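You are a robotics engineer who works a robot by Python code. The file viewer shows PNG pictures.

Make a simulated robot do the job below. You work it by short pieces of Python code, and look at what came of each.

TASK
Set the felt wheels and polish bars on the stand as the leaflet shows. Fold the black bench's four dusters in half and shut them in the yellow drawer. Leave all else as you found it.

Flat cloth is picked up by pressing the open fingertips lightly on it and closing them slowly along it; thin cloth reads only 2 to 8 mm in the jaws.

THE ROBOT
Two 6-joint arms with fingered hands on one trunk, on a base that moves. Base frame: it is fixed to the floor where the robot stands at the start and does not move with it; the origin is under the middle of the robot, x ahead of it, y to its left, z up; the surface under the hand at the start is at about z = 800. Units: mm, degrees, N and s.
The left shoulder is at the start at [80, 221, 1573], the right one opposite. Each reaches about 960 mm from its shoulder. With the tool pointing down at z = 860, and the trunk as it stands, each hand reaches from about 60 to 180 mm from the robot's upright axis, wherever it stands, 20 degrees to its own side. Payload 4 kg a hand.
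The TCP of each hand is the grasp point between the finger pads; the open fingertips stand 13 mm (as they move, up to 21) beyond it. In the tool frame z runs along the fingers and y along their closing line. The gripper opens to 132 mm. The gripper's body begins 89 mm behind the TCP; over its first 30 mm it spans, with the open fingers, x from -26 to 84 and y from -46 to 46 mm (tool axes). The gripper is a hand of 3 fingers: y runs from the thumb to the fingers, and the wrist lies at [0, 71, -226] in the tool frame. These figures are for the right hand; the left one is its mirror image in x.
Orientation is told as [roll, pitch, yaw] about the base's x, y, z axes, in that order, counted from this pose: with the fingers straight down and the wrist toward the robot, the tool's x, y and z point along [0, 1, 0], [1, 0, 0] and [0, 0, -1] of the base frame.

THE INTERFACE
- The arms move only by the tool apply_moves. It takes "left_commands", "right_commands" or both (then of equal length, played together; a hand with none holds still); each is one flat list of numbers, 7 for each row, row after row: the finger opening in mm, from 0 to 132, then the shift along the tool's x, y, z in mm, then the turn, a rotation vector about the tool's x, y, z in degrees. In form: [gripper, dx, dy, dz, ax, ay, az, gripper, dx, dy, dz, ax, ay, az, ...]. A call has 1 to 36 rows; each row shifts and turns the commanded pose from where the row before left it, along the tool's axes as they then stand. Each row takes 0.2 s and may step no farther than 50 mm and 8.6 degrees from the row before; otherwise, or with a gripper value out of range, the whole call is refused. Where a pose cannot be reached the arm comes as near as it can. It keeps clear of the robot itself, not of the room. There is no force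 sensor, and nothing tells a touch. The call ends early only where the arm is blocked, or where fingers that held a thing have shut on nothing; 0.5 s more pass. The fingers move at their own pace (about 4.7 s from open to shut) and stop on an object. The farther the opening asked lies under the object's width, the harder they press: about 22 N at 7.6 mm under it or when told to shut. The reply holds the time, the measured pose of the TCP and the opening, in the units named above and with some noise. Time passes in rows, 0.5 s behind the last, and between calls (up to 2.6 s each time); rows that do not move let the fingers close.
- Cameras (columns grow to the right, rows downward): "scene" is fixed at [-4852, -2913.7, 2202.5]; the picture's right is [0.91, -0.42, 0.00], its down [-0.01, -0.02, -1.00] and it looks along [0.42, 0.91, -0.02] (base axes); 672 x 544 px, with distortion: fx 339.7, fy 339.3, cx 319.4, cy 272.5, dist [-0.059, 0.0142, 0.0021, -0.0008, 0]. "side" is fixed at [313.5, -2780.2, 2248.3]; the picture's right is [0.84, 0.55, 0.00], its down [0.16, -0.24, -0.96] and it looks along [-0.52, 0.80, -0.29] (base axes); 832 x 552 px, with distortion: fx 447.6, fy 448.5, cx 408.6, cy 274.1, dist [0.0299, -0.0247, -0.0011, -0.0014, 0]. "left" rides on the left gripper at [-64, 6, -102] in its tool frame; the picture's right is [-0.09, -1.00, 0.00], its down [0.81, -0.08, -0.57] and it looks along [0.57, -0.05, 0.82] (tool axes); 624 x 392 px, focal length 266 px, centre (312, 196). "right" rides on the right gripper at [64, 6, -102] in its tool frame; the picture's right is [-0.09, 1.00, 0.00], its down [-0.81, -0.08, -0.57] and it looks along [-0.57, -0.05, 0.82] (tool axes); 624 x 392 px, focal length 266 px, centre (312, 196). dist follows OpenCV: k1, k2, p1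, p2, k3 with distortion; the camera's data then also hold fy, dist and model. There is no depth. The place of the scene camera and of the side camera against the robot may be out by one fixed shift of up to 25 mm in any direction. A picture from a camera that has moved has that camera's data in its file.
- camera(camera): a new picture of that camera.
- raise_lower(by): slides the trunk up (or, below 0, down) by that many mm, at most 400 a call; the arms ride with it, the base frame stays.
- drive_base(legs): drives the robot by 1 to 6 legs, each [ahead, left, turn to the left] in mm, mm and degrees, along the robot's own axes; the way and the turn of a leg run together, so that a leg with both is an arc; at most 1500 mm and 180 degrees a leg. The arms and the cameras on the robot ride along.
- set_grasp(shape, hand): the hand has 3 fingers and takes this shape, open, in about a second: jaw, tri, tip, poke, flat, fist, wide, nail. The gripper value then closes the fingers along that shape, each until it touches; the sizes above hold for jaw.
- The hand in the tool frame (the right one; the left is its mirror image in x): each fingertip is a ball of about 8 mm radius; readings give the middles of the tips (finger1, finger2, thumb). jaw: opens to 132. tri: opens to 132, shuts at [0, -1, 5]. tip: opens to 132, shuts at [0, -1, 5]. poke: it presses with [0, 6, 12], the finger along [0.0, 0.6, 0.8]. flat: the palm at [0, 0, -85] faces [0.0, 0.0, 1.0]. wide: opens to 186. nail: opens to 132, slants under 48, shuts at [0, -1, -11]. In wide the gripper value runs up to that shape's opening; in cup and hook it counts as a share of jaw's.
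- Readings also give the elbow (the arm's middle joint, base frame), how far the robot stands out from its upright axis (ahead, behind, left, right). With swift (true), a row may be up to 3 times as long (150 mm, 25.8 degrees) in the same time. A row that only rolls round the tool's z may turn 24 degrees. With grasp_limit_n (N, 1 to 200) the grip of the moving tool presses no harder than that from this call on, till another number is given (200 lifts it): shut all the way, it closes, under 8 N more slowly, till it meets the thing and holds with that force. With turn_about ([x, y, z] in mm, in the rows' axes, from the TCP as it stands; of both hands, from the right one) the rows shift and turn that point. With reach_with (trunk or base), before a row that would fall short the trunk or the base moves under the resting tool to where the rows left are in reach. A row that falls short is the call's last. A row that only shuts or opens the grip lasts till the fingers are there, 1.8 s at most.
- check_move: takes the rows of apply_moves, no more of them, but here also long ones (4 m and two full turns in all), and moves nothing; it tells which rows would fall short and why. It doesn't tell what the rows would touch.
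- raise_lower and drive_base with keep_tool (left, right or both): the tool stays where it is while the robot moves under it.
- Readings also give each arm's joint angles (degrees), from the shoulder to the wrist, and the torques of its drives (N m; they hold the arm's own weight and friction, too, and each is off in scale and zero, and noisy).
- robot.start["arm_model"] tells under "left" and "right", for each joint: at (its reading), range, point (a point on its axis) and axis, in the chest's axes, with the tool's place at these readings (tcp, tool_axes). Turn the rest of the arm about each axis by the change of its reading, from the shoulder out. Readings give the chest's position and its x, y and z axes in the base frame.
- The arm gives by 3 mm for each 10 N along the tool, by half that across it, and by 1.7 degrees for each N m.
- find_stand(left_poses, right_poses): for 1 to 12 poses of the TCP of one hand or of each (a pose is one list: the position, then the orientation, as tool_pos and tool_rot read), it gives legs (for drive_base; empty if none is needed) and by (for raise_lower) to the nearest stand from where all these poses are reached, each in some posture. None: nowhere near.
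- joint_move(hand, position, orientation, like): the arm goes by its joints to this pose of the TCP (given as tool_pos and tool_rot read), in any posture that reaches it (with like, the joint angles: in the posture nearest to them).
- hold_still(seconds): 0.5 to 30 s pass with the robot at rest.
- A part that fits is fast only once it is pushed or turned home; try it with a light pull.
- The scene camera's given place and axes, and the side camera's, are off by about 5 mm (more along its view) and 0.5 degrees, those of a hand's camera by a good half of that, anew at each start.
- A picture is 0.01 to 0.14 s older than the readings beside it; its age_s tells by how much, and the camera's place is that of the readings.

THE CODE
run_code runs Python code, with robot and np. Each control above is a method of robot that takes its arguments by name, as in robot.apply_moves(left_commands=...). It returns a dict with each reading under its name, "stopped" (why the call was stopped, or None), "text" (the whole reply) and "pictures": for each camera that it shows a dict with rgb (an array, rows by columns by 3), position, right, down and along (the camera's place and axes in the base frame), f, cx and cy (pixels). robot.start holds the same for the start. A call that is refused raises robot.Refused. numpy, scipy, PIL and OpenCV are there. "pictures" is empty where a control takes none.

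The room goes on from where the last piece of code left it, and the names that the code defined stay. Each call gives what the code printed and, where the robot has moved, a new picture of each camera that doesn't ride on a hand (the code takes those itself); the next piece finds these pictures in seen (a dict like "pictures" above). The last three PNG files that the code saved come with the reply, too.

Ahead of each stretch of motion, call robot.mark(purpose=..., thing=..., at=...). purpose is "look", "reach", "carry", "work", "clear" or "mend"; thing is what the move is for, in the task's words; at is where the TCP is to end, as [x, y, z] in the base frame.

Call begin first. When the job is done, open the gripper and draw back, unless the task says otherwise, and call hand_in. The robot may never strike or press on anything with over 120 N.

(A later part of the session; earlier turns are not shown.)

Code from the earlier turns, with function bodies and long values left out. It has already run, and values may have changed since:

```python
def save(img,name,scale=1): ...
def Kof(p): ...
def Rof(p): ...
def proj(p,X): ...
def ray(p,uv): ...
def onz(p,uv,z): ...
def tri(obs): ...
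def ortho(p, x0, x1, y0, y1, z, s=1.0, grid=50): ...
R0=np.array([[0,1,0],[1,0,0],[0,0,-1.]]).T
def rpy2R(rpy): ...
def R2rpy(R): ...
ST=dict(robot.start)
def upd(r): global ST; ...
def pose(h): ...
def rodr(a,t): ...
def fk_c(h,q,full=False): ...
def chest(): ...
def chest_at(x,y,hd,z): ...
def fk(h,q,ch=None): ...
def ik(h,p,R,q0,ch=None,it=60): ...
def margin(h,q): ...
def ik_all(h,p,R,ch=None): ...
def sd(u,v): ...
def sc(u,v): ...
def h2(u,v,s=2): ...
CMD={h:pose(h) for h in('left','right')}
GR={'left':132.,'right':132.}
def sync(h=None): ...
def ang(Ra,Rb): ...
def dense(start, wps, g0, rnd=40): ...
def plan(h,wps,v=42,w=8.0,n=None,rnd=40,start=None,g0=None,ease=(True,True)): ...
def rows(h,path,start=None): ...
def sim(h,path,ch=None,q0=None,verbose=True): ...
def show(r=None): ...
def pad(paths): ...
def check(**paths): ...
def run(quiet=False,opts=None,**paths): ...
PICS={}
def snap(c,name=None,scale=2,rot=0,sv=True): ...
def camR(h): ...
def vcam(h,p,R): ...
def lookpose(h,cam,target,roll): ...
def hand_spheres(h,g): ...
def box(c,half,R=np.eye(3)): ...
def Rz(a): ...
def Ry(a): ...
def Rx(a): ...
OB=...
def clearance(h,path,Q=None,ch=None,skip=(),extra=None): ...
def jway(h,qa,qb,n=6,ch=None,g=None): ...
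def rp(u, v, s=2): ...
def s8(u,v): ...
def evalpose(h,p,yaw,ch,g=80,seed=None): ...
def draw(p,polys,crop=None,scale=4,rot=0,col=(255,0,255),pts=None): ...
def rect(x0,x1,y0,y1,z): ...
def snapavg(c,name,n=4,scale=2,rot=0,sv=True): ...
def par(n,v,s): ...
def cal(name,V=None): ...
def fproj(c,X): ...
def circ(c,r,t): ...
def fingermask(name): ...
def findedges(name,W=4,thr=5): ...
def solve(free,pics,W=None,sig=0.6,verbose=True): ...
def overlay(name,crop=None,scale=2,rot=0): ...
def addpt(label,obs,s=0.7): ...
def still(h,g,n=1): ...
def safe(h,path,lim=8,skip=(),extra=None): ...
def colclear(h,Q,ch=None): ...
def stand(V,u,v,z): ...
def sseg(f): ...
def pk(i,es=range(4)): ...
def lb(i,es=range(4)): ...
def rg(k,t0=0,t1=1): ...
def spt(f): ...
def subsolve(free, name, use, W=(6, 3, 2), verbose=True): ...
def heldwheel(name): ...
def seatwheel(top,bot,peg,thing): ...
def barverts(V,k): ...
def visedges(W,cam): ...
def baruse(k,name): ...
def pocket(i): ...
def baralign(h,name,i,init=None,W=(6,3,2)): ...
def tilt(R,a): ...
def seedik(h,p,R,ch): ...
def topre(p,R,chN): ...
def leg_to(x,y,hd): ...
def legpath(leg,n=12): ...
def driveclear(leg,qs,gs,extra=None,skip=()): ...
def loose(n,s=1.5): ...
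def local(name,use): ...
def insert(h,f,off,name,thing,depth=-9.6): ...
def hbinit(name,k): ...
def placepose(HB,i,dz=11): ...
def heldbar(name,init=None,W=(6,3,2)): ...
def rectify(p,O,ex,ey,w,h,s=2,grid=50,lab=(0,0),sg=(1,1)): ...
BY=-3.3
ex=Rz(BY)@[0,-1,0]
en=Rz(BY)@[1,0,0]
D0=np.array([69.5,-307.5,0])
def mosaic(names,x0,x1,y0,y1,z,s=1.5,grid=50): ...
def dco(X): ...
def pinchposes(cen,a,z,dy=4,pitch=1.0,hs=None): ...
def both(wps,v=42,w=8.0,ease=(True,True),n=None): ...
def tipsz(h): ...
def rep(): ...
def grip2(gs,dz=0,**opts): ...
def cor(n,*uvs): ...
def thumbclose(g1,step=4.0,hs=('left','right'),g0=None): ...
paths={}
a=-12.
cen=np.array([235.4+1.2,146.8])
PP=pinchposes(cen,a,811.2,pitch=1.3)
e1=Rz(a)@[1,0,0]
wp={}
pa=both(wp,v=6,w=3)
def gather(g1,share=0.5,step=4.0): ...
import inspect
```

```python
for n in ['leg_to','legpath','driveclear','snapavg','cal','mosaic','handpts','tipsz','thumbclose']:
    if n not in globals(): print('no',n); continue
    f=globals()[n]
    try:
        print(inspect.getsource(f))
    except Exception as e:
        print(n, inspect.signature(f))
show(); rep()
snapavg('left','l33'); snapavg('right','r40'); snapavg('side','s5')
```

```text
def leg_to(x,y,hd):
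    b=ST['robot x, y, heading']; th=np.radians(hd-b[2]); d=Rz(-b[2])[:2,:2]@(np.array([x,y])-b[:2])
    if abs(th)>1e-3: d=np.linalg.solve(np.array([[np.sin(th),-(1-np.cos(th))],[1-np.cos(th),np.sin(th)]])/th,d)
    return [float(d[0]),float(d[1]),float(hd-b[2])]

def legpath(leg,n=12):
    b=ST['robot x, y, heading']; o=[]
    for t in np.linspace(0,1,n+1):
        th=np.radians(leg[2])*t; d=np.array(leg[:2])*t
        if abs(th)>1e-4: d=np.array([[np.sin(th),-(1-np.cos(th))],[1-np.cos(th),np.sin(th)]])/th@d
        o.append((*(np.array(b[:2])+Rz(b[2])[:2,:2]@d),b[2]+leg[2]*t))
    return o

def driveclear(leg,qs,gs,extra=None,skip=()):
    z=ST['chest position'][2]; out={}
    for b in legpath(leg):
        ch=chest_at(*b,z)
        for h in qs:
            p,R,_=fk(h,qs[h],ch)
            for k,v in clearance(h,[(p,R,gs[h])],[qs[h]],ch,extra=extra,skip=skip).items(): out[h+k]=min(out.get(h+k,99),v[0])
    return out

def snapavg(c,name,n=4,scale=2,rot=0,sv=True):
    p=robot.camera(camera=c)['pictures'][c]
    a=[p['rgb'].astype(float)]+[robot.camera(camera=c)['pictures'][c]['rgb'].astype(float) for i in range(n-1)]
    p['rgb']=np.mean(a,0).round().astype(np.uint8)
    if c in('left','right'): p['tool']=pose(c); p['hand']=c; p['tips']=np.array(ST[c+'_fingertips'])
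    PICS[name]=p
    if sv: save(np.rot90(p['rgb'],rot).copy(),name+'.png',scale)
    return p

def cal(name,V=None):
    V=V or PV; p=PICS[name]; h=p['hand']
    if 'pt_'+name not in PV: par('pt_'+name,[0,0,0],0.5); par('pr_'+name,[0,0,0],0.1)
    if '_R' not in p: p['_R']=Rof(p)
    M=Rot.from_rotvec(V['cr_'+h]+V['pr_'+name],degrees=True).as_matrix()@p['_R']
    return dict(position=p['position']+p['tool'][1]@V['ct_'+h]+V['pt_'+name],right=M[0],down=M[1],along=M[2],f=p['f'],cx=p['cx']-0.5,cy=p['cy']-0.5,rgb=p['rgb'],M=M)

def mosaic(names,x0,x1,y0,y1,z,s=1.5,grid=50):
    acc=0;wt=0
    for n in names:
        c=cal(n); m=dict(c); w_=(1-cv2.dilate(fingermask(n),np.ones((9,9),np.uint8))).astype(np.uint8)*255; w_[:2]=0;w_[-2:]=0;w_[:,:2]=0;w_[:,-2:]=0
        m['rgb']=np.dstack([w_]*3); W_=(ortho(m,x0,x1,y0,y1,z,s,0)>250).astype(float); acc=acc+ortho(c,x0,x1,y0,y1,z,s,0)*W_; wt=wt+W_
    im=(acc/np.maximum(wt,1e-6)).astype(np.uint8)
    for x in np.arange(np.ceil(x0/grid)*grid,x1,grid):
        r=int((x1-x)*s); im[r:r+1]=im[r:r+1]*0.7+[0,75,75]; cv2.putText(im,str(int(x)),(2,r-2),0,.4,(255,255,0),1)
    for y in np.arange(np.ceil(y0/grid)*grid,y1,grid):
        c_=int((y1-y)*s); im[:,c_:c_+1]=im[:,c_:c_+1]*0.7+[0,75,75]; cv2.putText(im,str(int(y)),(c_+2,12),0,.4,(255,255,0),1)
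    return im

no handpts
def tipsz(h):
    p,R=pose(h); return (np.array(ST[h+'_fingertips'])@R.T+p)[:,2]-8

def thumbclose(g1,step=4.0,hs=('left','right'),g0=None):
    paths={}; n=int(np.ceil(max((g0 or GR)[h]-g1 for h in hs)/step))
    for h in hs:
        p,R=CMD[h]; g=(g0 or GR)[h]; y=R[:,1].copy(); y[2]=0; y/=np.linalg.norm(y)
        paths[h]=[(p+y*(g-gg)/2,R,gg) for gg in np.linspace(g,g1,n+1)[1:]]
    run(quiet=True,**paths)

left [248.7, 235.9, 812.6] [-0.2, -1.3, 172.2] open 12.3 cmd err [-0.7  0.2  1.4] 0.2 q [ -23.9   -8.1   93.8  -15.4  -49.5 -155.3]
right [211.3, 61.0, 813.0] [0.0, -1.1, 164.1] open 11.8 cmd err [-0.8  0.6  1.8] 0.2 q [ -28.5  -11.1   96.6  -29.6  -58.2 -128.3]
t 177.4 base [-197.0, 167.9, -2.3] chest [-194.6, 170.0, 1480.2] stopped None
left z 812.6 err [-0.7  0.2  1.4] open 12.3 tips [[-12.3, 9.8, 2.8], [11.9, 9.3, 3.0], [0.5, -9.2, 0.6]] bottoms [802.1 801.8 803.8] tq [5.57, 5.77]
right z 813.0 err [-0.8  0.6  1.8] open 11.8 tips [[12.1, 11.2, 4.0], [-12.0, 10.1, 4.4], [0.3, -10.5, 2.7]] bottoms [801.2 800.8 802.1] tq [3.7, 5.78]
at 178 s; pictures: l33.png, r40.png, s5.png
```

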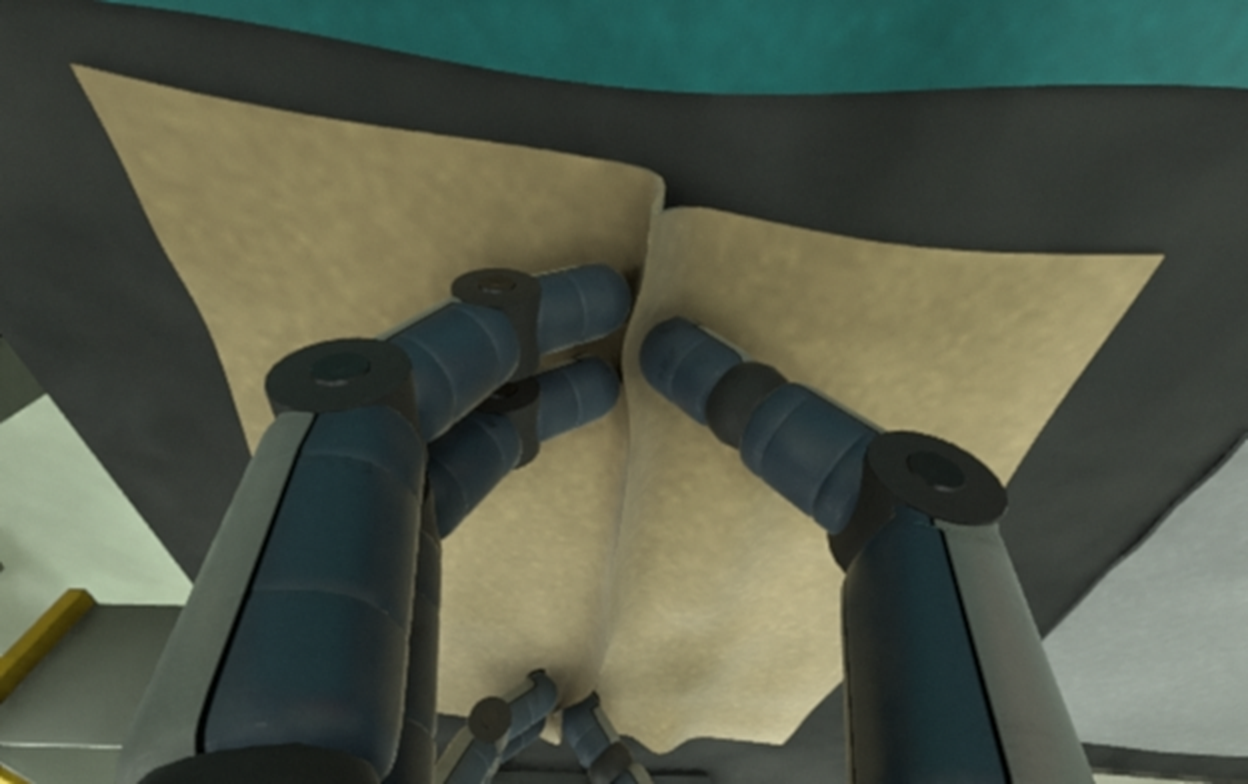

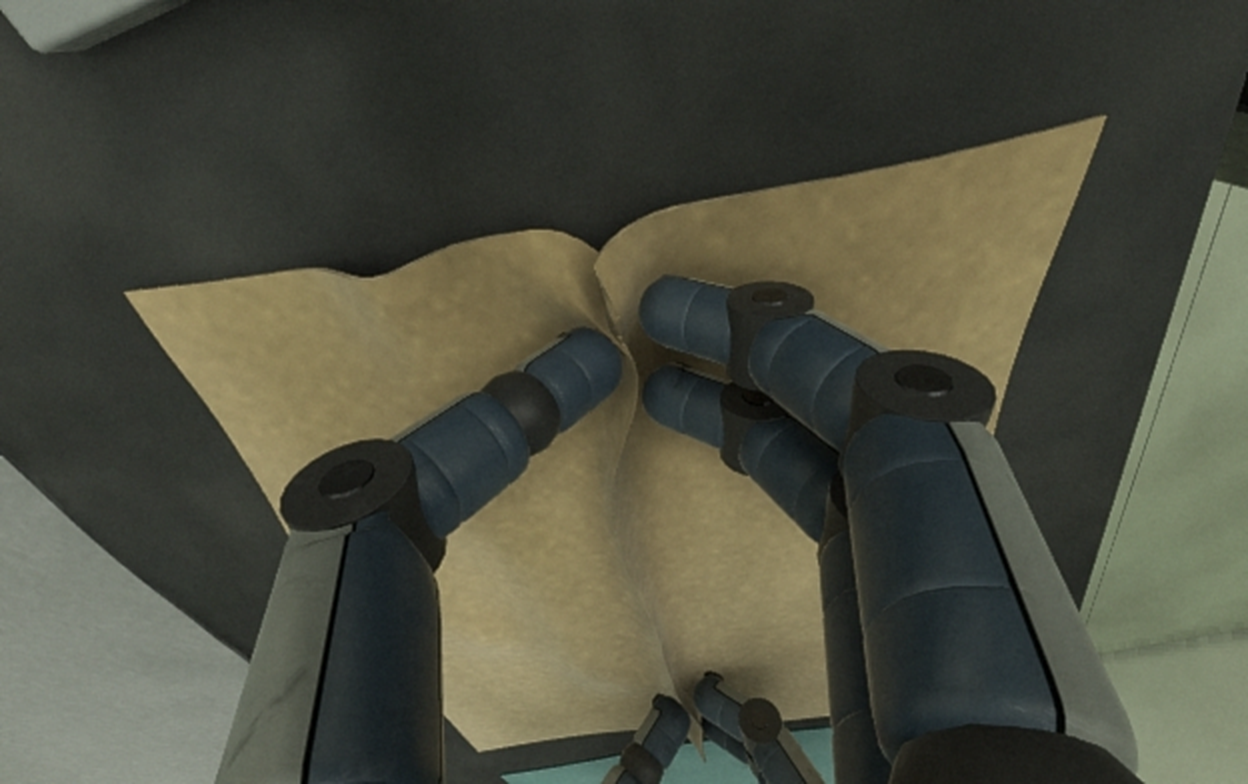

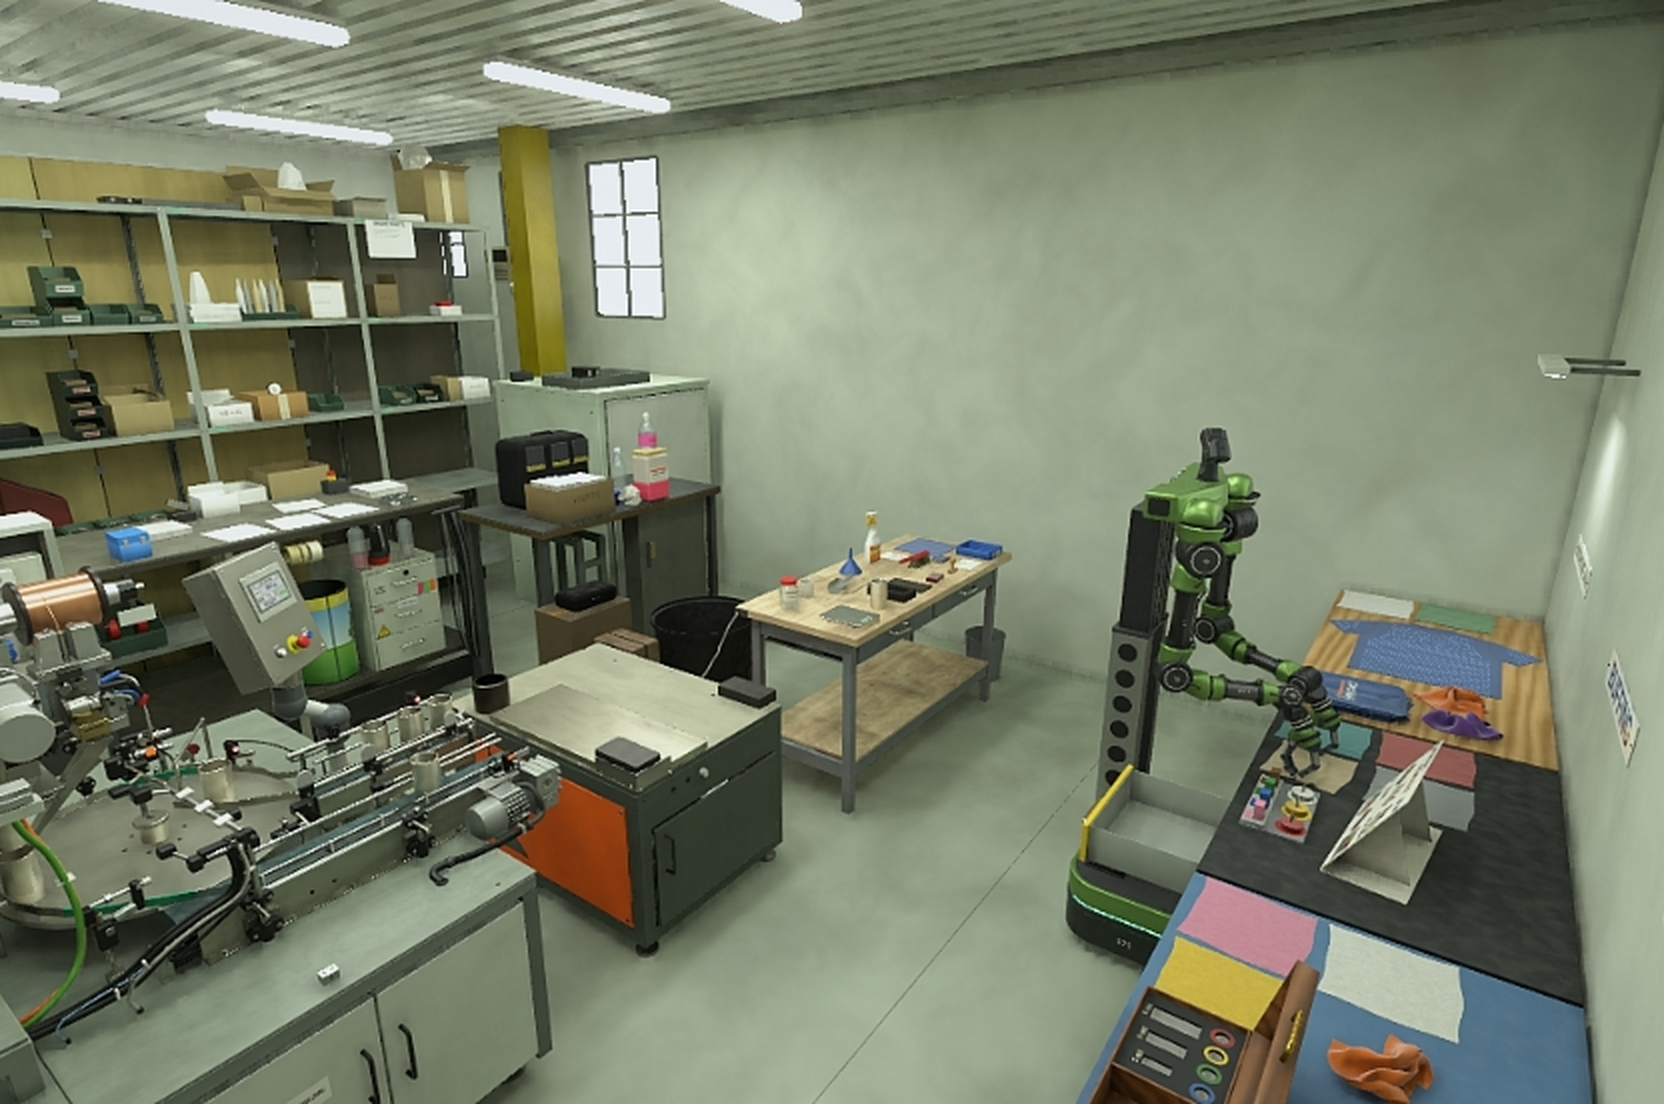

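```python
robot.mark(purpose='reach',thing='tan duster',at=[230,148,811])
gather(0,share=0.25)
rep()
snapavg('left','l34'); snapavg('right','r41');
```

```text
left z 812.9 err [-0.7  0.4  1.7] open 5.1 tips [[-11.7, 6.1, 3.0], [12.2, 5.5, 3.5], [-0.4, -6.5, 2.1]] bottoms [802.1 801.5 802.7] tq [5.01, 5.45]
right z 813.0 err [-0.5  1.   1.8] open 5.7 tips [[11.7, 7.4, 3.2], [-11.2, 6.2, 3.1], [-0.4, -3.7, -0.9]] bottoms [801.9 802.  805.8] tq [3.82, 6.1]
at 180 s; pictures: scene, side, l34.png, r41.png
```

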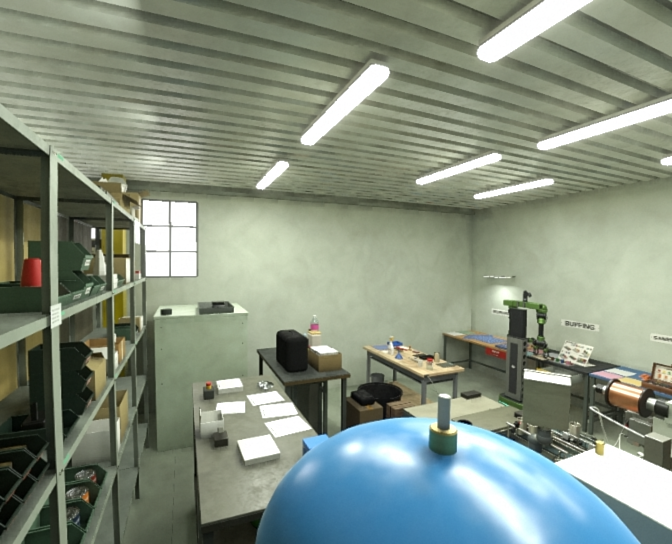

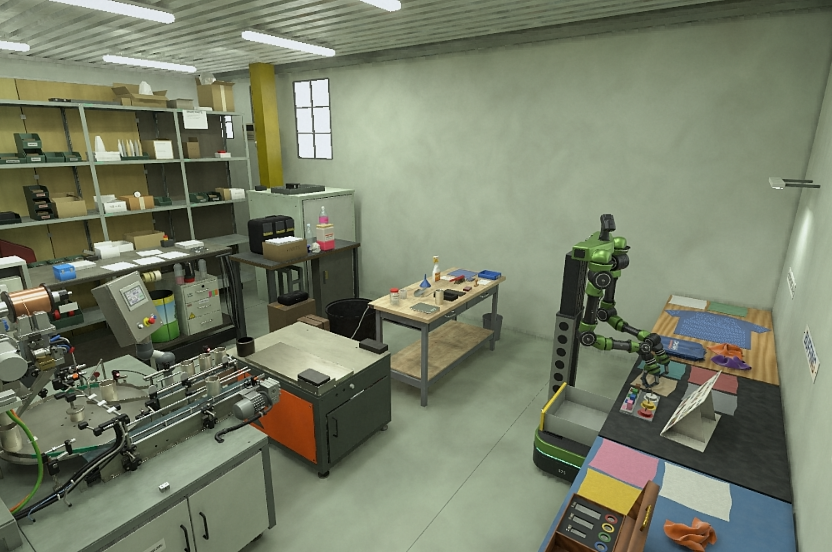

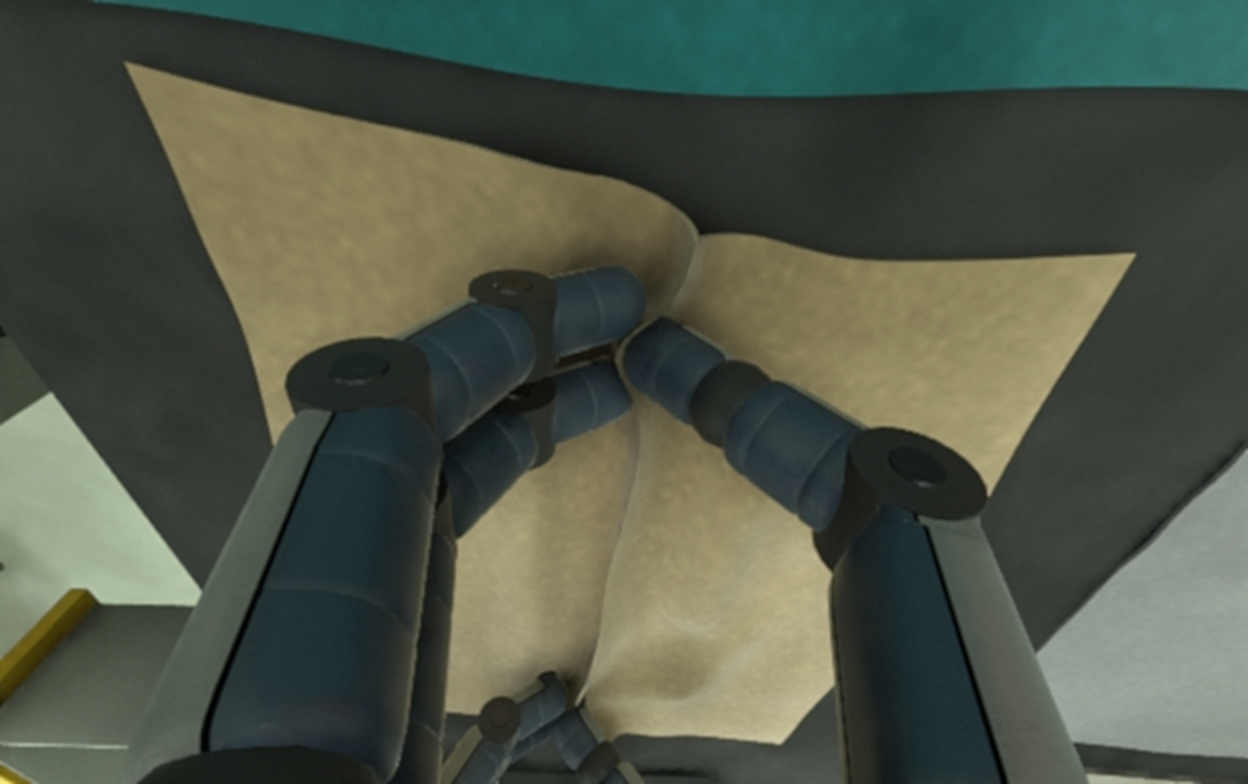

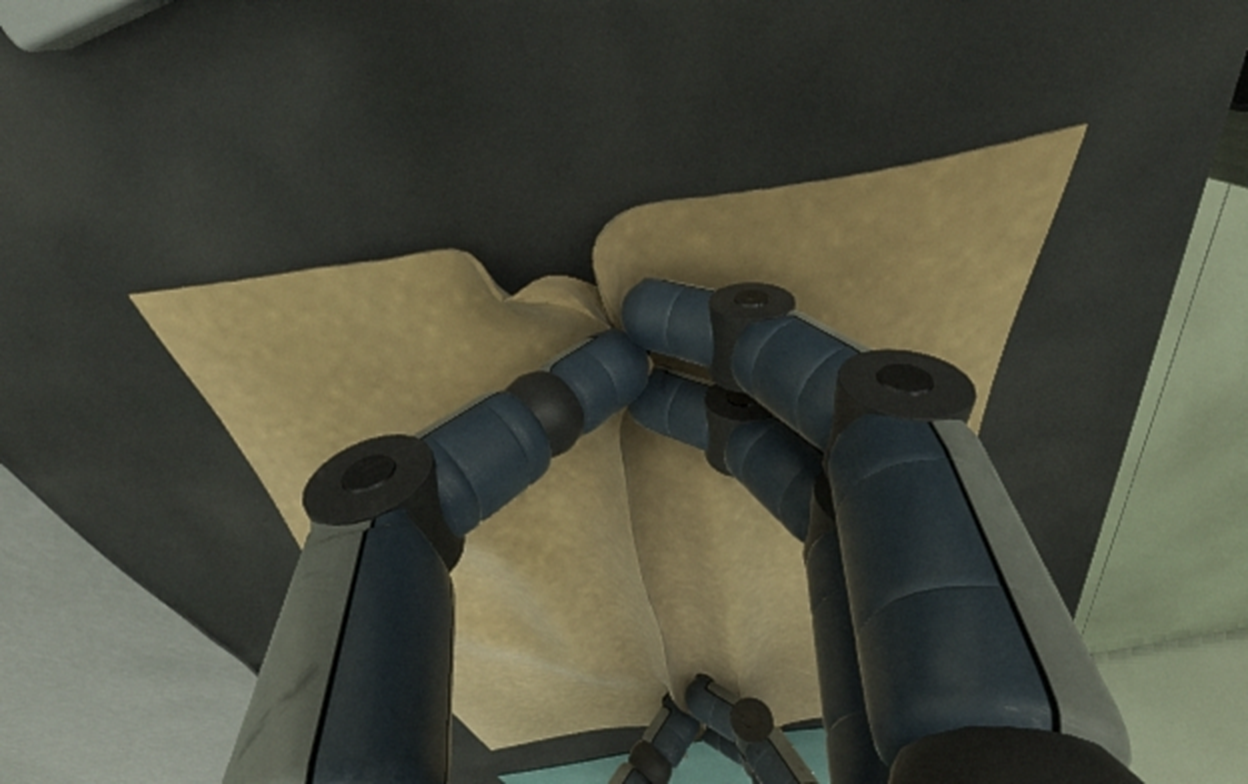

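```python
robot.mark(purpose='work',thing='tan duster (fold in half)',at=[230,148,950])
P=both({h:[(CMD[h][0]+[0,0,139],CMD[h][1],0,0)] for h in('left','right')},v=14)
for h in P: sim(h,P[h])
run(**P)
rep()
snapavg('left','l35'); snapavg('right','r42'); p=snapavg('side','s6',sv=False); save(p['rgb'][300:460,560:760],'s6.png',5)
```

```text
left rows 11 err 0.0 margin 10.3 jump 2.6 q [ -24.    -7.8  116.5  -12.1  -71.9 -161.7]
right rows 11 err 0.0 margin 27.7 jump 2.6 q [ -28.3  -10.8  119.3  -25.2  -78.9 -139.8]
left [245.9, 236.3, 951.3] [-0.2, -1.3, 172.2] open 4.7 cmd err [-1.5  0.4  1.1] 0.2 q [ -24.1   -8.2  117.2  -12.4  -72.2 -161.4]
right [209.4, 61.8, 951.8] [0.0, -1.1, 164.1] open 5.5 cmd err [-0.8  0.8  1.6] 0.2 q [ -28.9  -11.1  119.9  -25.5  -79.1 -139.5]
t 182.5 base [-197.1, 167.9, -2.3] chest [-194.1, 170.1, 1480.1] stopped None
left z 951.3 err [-1.5  0.4  1.1] open 4.7 tips [[-11.7, 6.1, 3.0], [12.2, 5.5, 3.5], [0.1, -6.1, 1.4]] bottoms [940.5 939.9 941.8] tq [6.98, 6.61]
right z 951.8 err [-0.8  0.8  1.6] open 5.5 tips [[12.6, 6.1, 4.2], [-11.2, 6.2, 3.1], [-0.4, -3.7, -0.9]] bottoms [939.7 940.8 944.6] tq [4.99, 7.34]
at 184 s; pictures: scene, side, l35.png, r42.png, s6.png
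```

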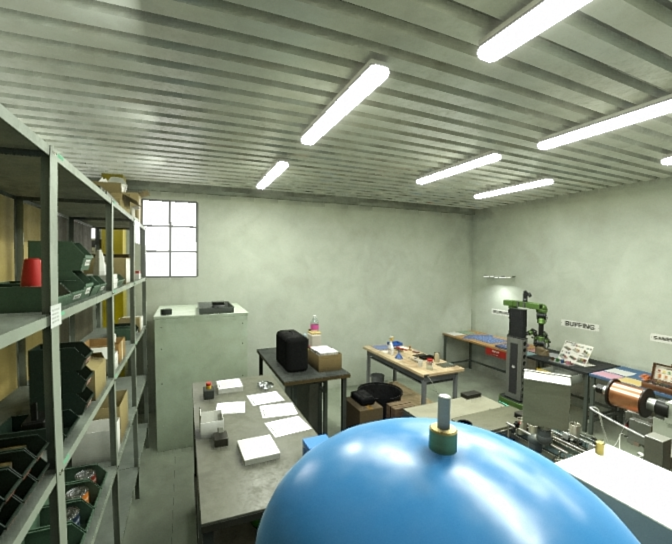

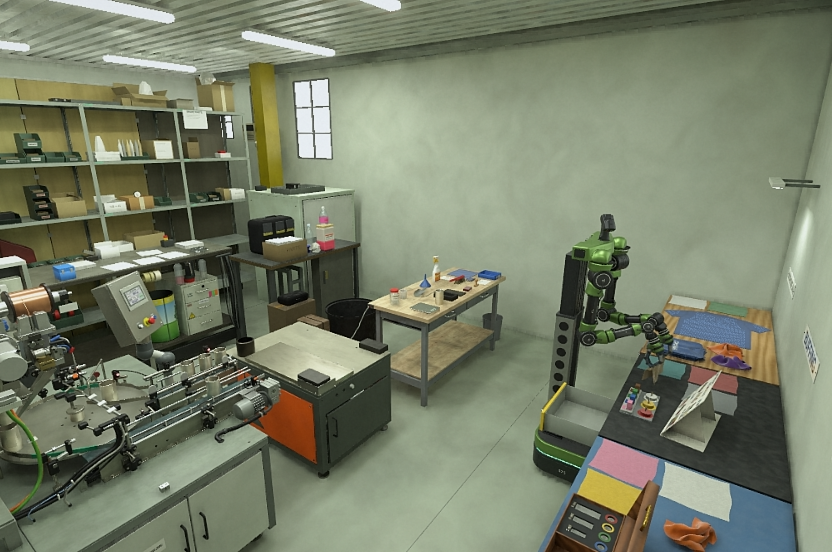

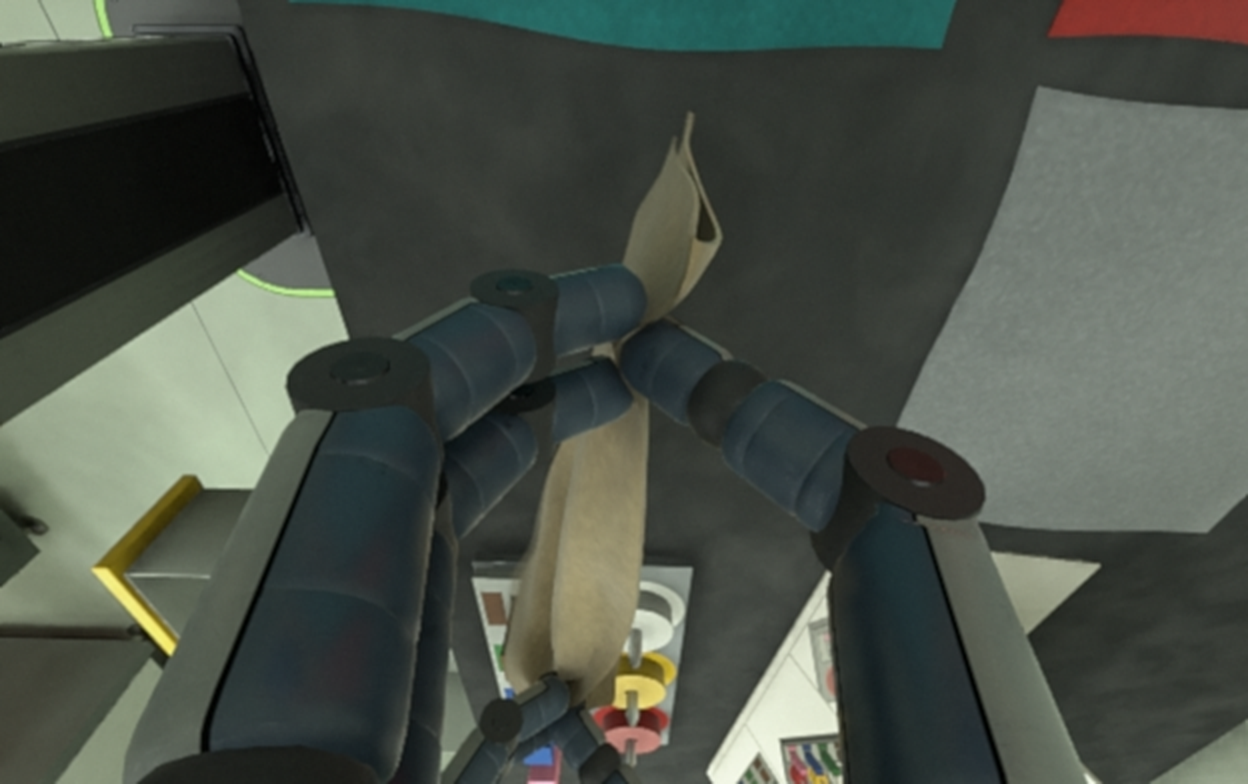

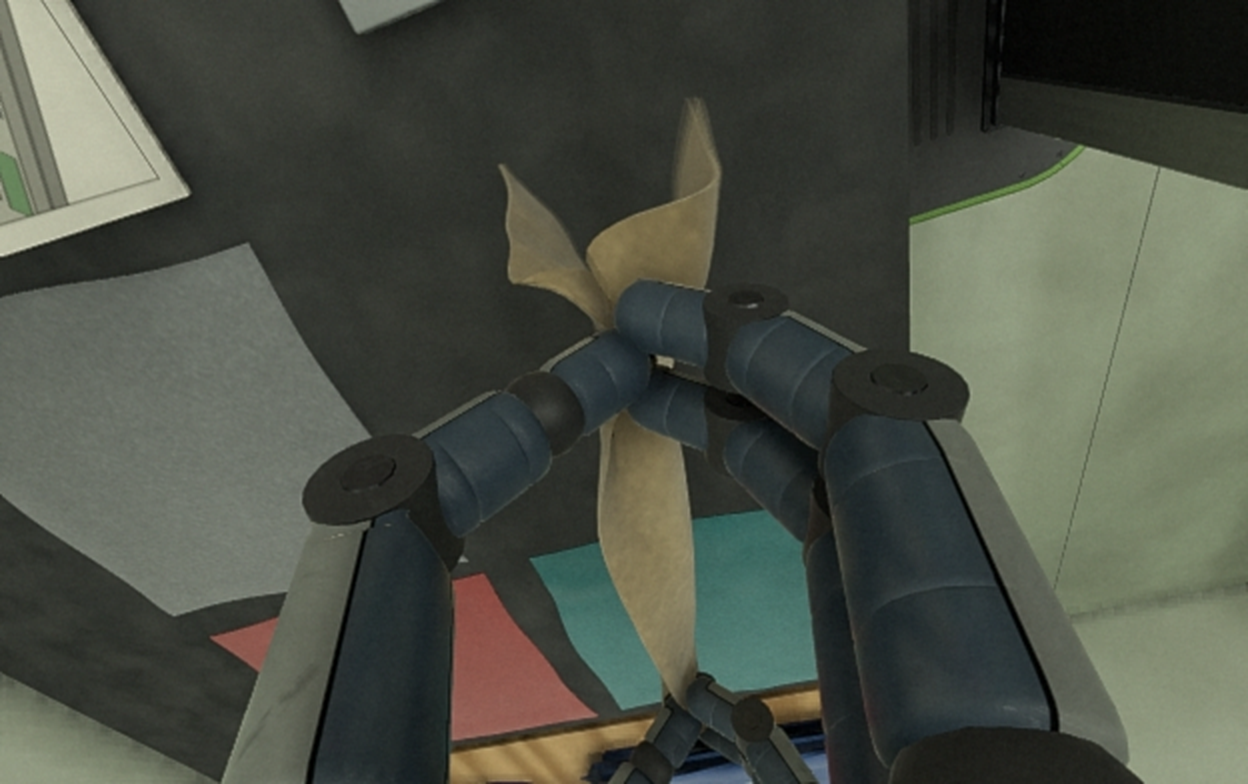

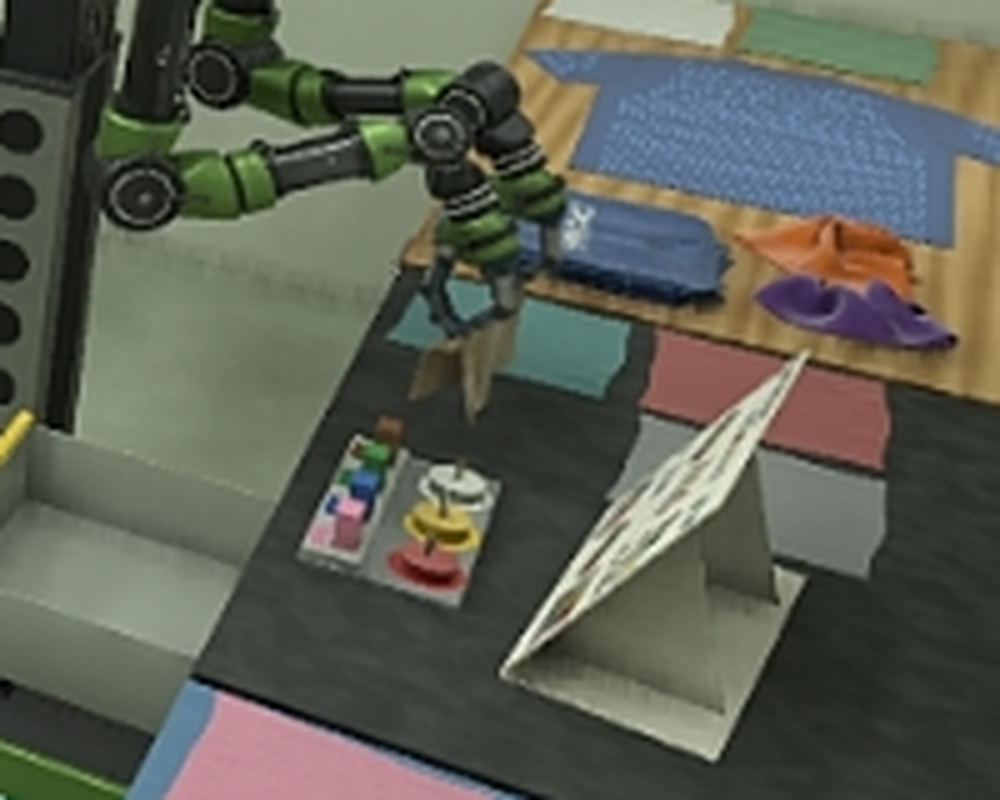

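```python
print(np.round(hand_spheres('right',5)))
snapavg('left','l36',sv=False); snapavg('right','r43',sv=False); p=snapavg('side','s7',n=8,sv=False); save(p['rgb'][340:400,625:685],'s7.png',14)
im=mosaic(['l36','r43'],50,750,-100,600,802,s=1.3); save(im,'m.png')
save(np.hstack([PICS['l36']['rgb'][:,212:412],PICS['r43']['rgb'][:,212:412]]),'lr.png',3)
print(ST['text'])
```

```text
[[  12.   11.    5.    8.]
 [  12.   19.  -13.   10.]
 [  12.   26.  -32.   11.]
 [  12.   34.  -50.   13.]
 [  12.   34.  -63.   13.]
 [  12.   34.  -77.   13.]
 [  12.   34.  -90.   13.]
 [ -12.   11.    5.    8.]
 [ -12.   19.  -13.   10.]
 [ -12.   26.  -32.   11.]
 [ -12.   34.  -50.   13.]
 [ -12.   34.  -63.   13.]
 [ -12.   34.  -77.   13.]
 [ -12.   34.  -90.   13.]
 [   0.  -11.    5.    8.]
 [   0.  -19.  -13.   10.]
 [   0.  -26.  -32.   11.]
 [   0.  -34.  -50.   13.]
 [   0.  -34.  -63.   13.]
 [   0.  -34.  -77.   13.]
 [   0.  -34.  -90.   13.]
 [   0.  -20. -112.   30.]
 [   0.    0. -112.   30.]
 [   0.   20. -112.   30.]
 [  62.    6. -106.   23.]
 [  40.    6. -110.   22.]
 [   0.   10. -145.   40.]
 [   0.   30. -177.   40.]
 [   0.   71. -226.   58.]]
clock: 182.5
left_tool_pos: [245.9, 236.3, 951.3]
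left_tool_rot: [-0.2, -1.3, 172.2]
left_opening: 4.7
left_shape: jaw
left_fingertips: [[-11.7, 6.1, 3.0], [12.2, 5.5, 3.5], [0.1, -6.1, 1.4]]
left_joint angles: [-24.1, -8.2, 0.0, 117.2, -12.4, -72.2, -161.4]
left_joint torques: [0.39, 6.98, 0.45, 6.61, -0.18, 0.46, -0.03]
left_elbow: [-121.0, 395.0, 1104.0]
right_tool_pos: [209.4, 61.8, 951.8]
right_tool_rot: [0.0, -1.1, 164.1]
right_opening: 5.5
right_shape: jaw
right_fingertips: [[12.6, 6.1, 4.2], [-11.2, 6.2, 3.1], [-0.4, -3.7, -0.9]]
right_joint angles: [-28.9, -11.1, 0.0, 119.9, -25.5, -79.1, -139.5]
right_joint torques: [0.72, 4.99, 0.16, 7.34, -0.26, 0.47, -0.1]
right_elbow: [-157.0, -69.0, 1105.0]
left joints allow a turn about the tool's z of: [0.0, -80.0]
right joints allow a turn about the tool's z of: [60.0, -20.0]
trunk travel left (down, up): [-733.0, 107.0]
robot x, y, heading: [-197.1, 167.9, -2.3]
stands out: [500.0, 290.0, 320.0, 320.0]
chest position: [-194.1, 170.1, 1480.1]
chest axes: [[0.9991, -0.0427, -0.0013], [0.0427, 0.9991, 0.0], [0.0013, -0.0001, 1.0]]
at 184 s; pictures: s7.png, m.png, lr.png
```

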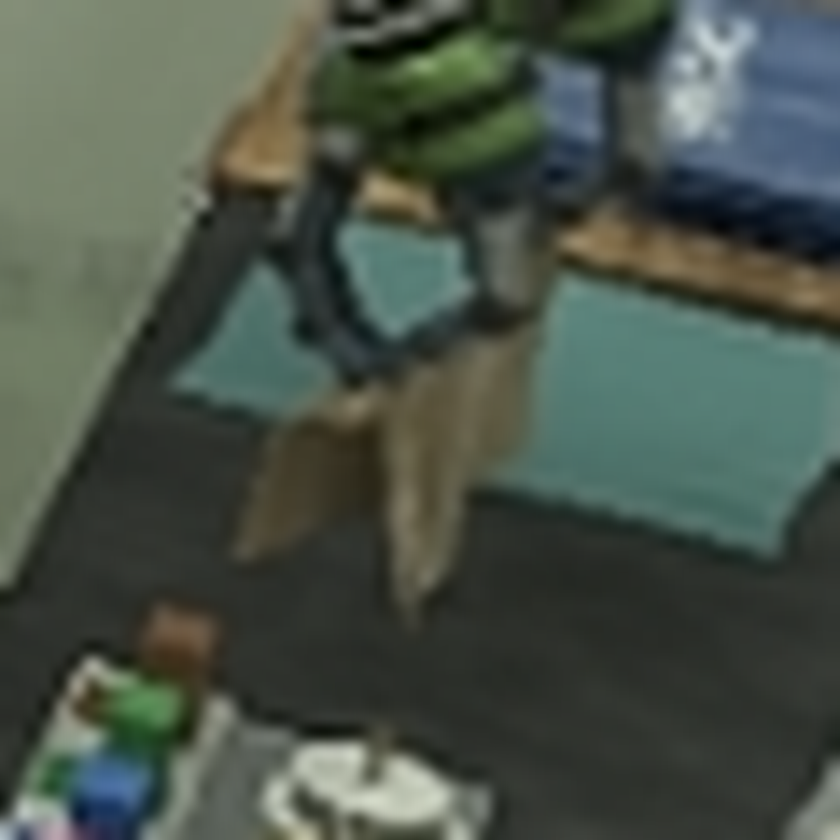

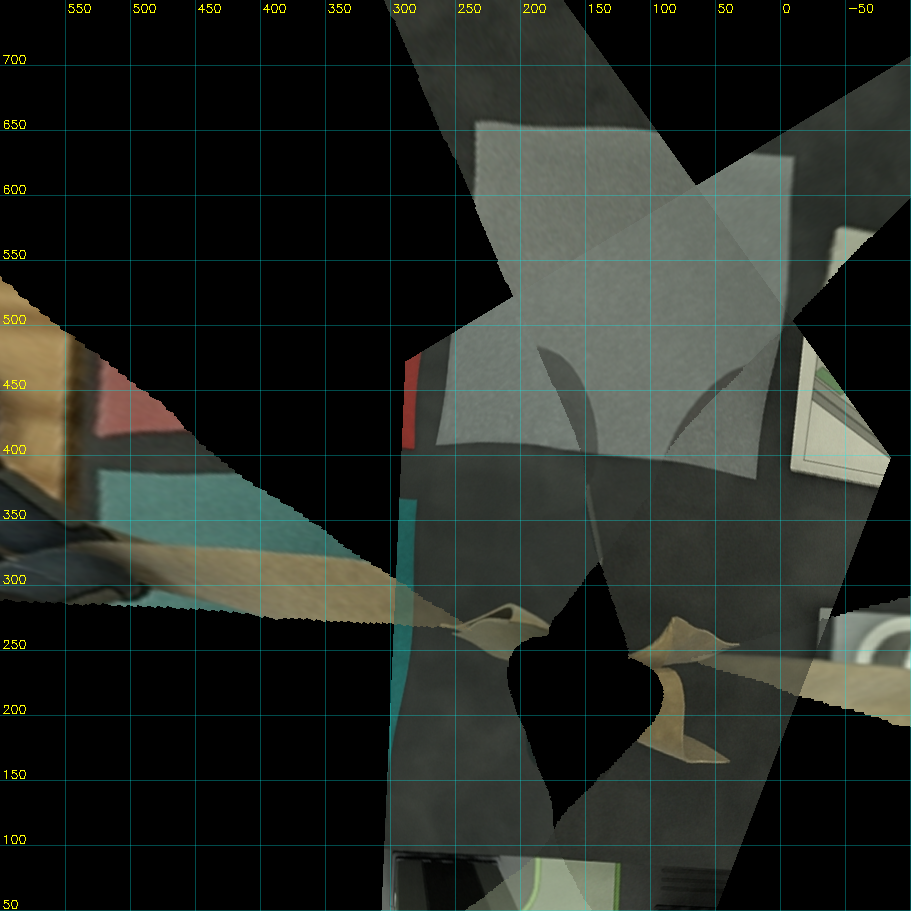

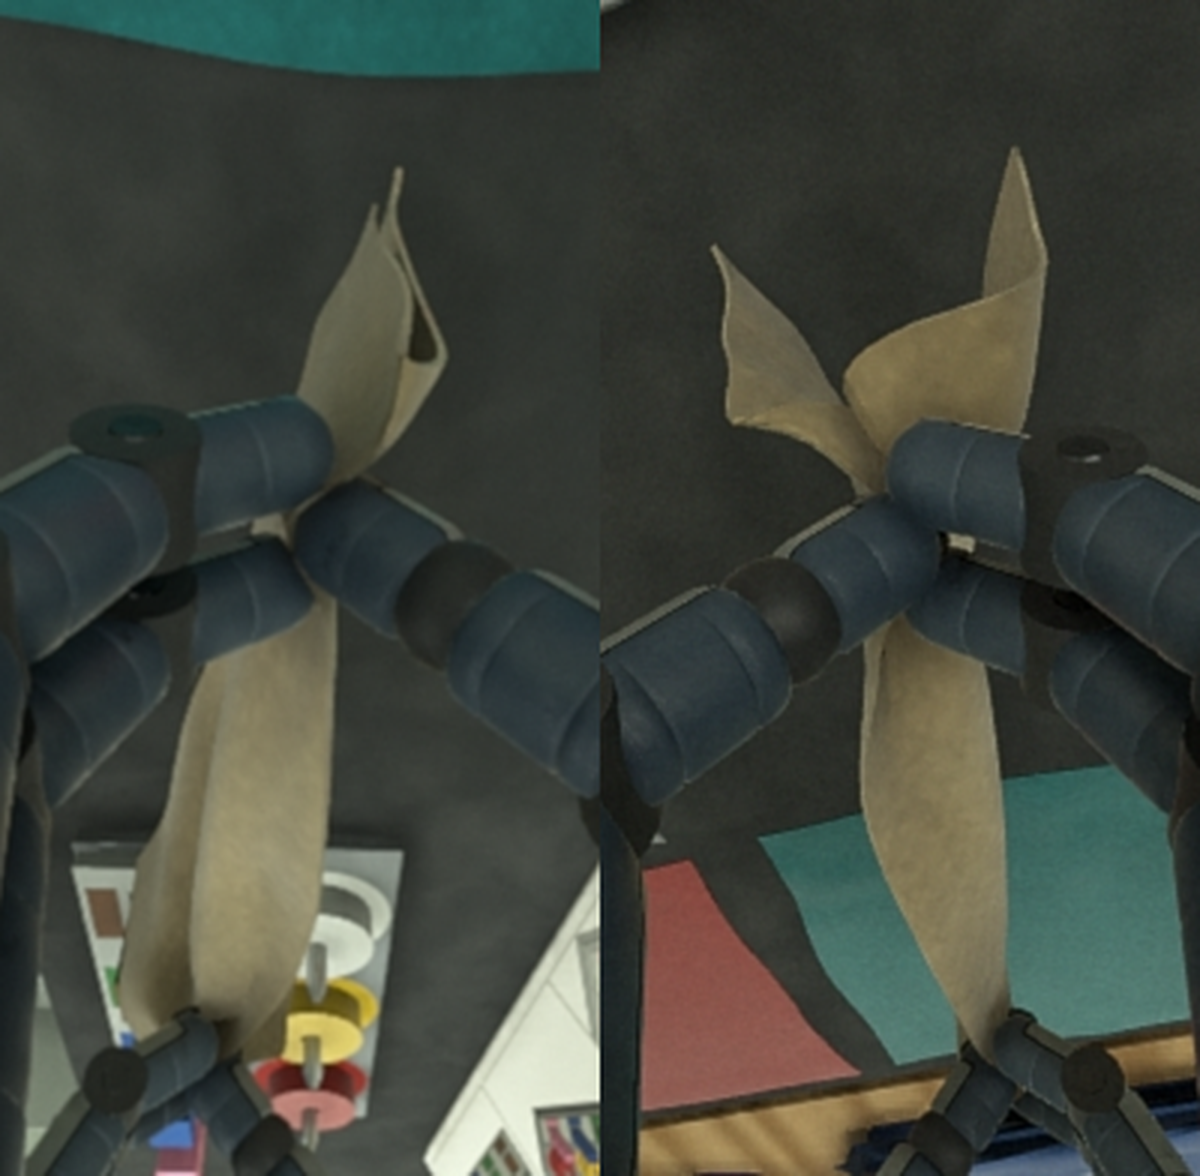

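```python
def dpt(u,v,z): 
    X=np.array(D0,float).copy(); X[2]=0; return X+u*np.array(en)-v*np.array(ex)+np.array([0,0,z])
print(D0,en,ex,dco(dpt(-100,20,700)))
def drposes(u,z,t,v=0,dy=4,hs=90,a=None):
    # t>0: fingers point toward +u
    o={}; a=BY if a is None else a
    for h,s in(('left',1),('right',-1)):
        o[h]=(dpt(u,v,z)+Rz(a)@[0,s*hs,0],Rz(a)@Ry(-t)@Rz(180+s*dy)@R0)
    return o
print(drposes(-100,700,20)['left'][1][:,2])
def laypath(way,v=0,**k):
    return {h:[(*drposes(u,z,t,v,**k)[h],g,rd) for (u,z,t,g,rd) in way] for h in('left','right')}
back=[(-35,900,5,0,30),(-35,790,12,0,10),(-75,755,15,0,10),(-170,674,22,0,5),(-185,672,22,0,0)]
front=[(-275,900,-5,0,30),(-275,790,-12,0,10),(-235,755,-15,0,10),(-140,674,-22,0,5),(-125,672,-22,0,0)]
for bx in(-450,-480,-520):
  for cz in(1480,1440):
    c=dpt((bx-69.5),0,0); ch=chest_at(c[0],c[1],BY,cz)
    for nm,way in(('back',back),('front',front)):
        W=laypath(way); o=[]
        for h in W:
            st=W[h][0][:2]; path=plan(h,W[h][1:],v=20,start=st,g0=0)
            q0,e=seedik(h,*st,ch); 
            Q=sim(h,path,ch,q0,verbose=False); err=max(np.linalg.norm(fk(h,q,ch)[0]-p[0]) for q,p in zip(Q,path))
            o.append((h[0],round(err,1),round(min(margin(h,q) for q in Q),1),round(colclear(h,Q).min()),round(min(q[3] for q in Q)),clearance(h,path,Q,ch)))
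        print(bx,cz,nm,o[0]); print('      ',o[1])
```

```text
[  69.5 -307.5    0. ] [ 1.  -0.1  0. ] [-0.1 -1.   0. ] [-100.   20.  700.]
[ 0.3 -0.  -0.9]
-450 1480 back ('l', np.float64(0.0), np.float64(25.1), 162, 64, {'dfloor': (5, 16, 7), 'table': (11, 5, 15), 'dL': (12, 15, 24), 'dfront': (27, 16, 27), 'block': (43, 5, 16), 'stand': (46, 5, 16)})
       ('r', np.float64(0.0), np.float64(24.9), 161, 64, {'dfloor': (5, 16, 0), 'table': (11, 5, 15), 'dR': (12, 15, 24), 'dfront': (27, 16, 27)})
-450 1480 front ('l', np.float64(0.0), np.float64(22.3), 162, 52, {'dfloor': (5, 16, 14), 'dL': (14, 16, 24), 'dfront': (29, 5, 7), 'table': (30, 16, 21)})
       ('r', np.float64(0.0), np.float64(22.2), 160, 52, {'dfloor': (5, 16, 14), 'dR': (14, 16, 24), 'dfront': (29, 5, 0), 'table': (30, 16, 21)})
-450 1440 back ('l', np.float64(0.0), np.float64(22.2), 160, 76, {'dfloor': (5, 16, 7), 'table': (11, 5, 15), 'dL': (12, 15, 24), 'dfront': (27, 16, 27), 'block': (43, 5, 16), 'stand': (46, 5, 16)})
       ('r', np.float64(0.0), np.float64(22.1), 159, 76, {'dfloor': (5, 16, 0), 'table': (11, 5, 15), 'dR': (12, 15, 24), 'dfront': (27, 16, 27)})
-450 1440 front ('l', np.float64(0.0), np.float64(15.7), 161, 66, {'dfloor': (5, 16, 14), 'dL': (14, 16, 24), 'dfront': (29, 5, 7), 'table': (30, 16, 21)})
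       ('r', np.float64(0.0), np.float64(15.6), 159, 66, {'dfloor': (5, 16, 14), 'dR': (14, 16, 24), 'dfront': (29, 5, 0), 'table': (30, 16, 21)})
-480 1480 back ('l', np.float64(0.0), np.float64(23.2), 164, 62, {'dfloor': (5, 16, 7), 'table': (11, 5, 15), 'dL': (12, 15, 24), 'dfront': (27, 16, 27), 'block': (43, 5, 16), 'stand': (46, 5, 16)})
       ('r', np.float64(0.0), np.float64(23.0), 163, 62, {'dfloor': (5, 16, 0), 'table': (11, 5, 15), 'dR': (12, 15, 24), 'dfront': (27, 16, 27)})
-480 1480 front ('l', np.float64(0.0), np.float64(24.2), 161, 44, {'dfloor': (5, 16, 14), 'dL': (14, 16, 24), 'dfront': (29, 5, 7), 'table': (30, 16, 21)})
       ('r', np.float64(0.0), np.float64(24.1), 160, 44, {'dfloor': (5, 16, 14), 'dR': (14, 16, 24), 'dfront': (29, 5, 0), 'table': (30, 16, 21)})
-480 1440 back ('l', np.float64(0.0), np.float64(20.4), 162, 74, {'dfloor': (5, 16, 7), 'table': (11, 5, 15), 'dL': (12, 15, 24), 'dfront': (27, 16, 27), 'block': (43, 5, 16), 'stand': (46, 5, 16)})
       ('r', np.float64(0.0), np.float64(20.2), 160, 74, {'dfloor': (5, 16, 0), 'table': (11, 5, 15), 'dR': (12, 15, 24), 'dfront': (27, 16, 27)})
-480 1440 front ('l', np.float64(0.0), np.float64(17.7), 160, 60, {'dfloor': (5, 16, 14), 'dL': (14, 16, 24), 'dfront': (29, 5, 7), 'table': (30, 16, 21)})
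       ('r', np.float64(0.0), np.float64(17.6), 159, 60, {'dfloor': (5, 16, 14), 'dR': (14, 16, 24), 'dfront': (29, 5, 0), 'table': (30, 16, 21)})
-520 1480 back ('l', np.float64(0.0), np.float64(21.1), 168, 58, {'dfloor': (5, 16, 7), 'table': (11, 5, 15), 'dL': (12, 15, 24), 'dfront': (27, 16, 27), 'block': (43, 5, 16), 'stand': (46, 5, 16)})
       ('r', np.float64(0.0), np.float64(21.0), 167, 58, {'dfloor': (5, 16, 0), 'table': (11, 5, 15), 'dR': (12, 15, 24), 'dfront': (27, 16, 27)})
-520 1480 front ('l', np.float64(0.0), np.float64(23.4), 160, 27, {'dfloor': (5, 16, 14), 'dL': (14, 16, 24), 'dfront': (29, 5, 7), 'table': (30, 16, 21)})
       ('r', np.float64(0.0), np.float64(23.2), 159, 28, {'dfloor': (5, 16, 14), 'dR': (14, 16, 24), 'dfront': (29, 5, 0), 'table': (30, 16, 21)})
-520 1440 back ('l', np.float64(0.0), np.float64(18.6), 164, 71, {'dfloor': (5, 16, 7), 'table': (11, 5, 15), 'dL': (12, 15, 24), 'dfront': (27, 16, 27), 'block': (43, 5, 16), 'stand': (46, 5, 16)})
       ('r', np.float64(0.0), np.float64(18.4), 162, 71, {'dfloor': (5, 16, 0), 'table': (11, 5, 15), 'dR': (12, 15, 24), 'dfront': (27, 16, 27)})
-520 1440 front ('l', np.float64(0.0), np.float64(20.1), 160, 49, {'dfloor': (5, 16, 14), 'dL': (14, 16, 24), 'dfront': (29, 5, 7), 'table': (30, 16, 21)})
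       ('r', np.float64(0.0), np.float64(19.8), 158, 50, {'dfloor': (5, 16, 14), 'dR': (14, 16, 24), 'dfront': (29, 5, 0), 'table': (30, 16, 21)})
at 184 s; pictures: none, as the robot has not moved
```

```python
SB=dpt(-495,0,0)[:2]; print(SB)
def legs_via(pts):
    b=list(ST['robot x, y, heading']); keep=ST['robot x, y, heading']; L=[]; cl={}
    qs={h:np.array(ST[h+'_joint angles'],float) for h in('left','right')}
    for x,y,hd in pts:
        leg=leg_to(x,y,hd); L.append(leg)
        for k,v in driveclear(leg,qs,GR,extra=EXTRA).items(): cl[k]=min(cl.get(k,99),v)
        ST['robot x, y, heading']=[x,y,hd]
    ST['robot x, y, heading']=keep
    return L,cl
CLOTH=np.array([[0,0,125,4],[35,0,125,4],[-35,0,125,4],[35,45,125,4],[35,-45,125,4],[-35,45,125,4],[-35,-45,125,4]],float)
EXTRA=CLOTH
L,cl=legs_via([(-365,135,-2.3),(SB[0],SB[1],BY)]); print(L,cl)
```

```text
[-424.7 -279. ]
[[-166.44440296539426, -39.611623565482056, 0.0], [-39.38436198723042, -416.4321412257521, -1.0]] {'lefttable': 22, 'righttable': 23, 'rightstand': 18, 'rightblock': 13, 'rightbrS': 41, 'leftblock': 32, 'leftstand': 35}
at 184 s; pictures: none, as the robot has not moved
```

```python
robot.mark(purpose='carry',thing='tan duster to the yellow drawer',at=[0,-300,950])
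r=upd(robot.drive_base(legs=L)); sync(); show()
snapavg('left','l37'); snapavg('right','r44'); p=snapavg('side','s8',n=6,sv=False); save(p['rgb'][300:500,500:700],'s8.png',5)
```

```text
left [21.5, -203.7, 951.0] [-0.1, -1.3, 171.7] open 4.7 cmd err [0. 0. 0.] 0.0 q [ -24.1   -8.2  117.1  -12.4  -72.2 -161.4]
right [-16.9, -377.9, 951.6] [0.1, -1.1, 163.5] open 5.5 cmd err [0. 0. 0.] 0.0 q [ -28.8  -11.1  119.9  -25.5  -79.  -139.6]
t 187.6 base [-420.9, -267.2, -3.1] chest [-419.3, -264.5, 1480.1] stopped None
at 188 s; pictures: scene, side, l37.png, r44.png, s8.png
```

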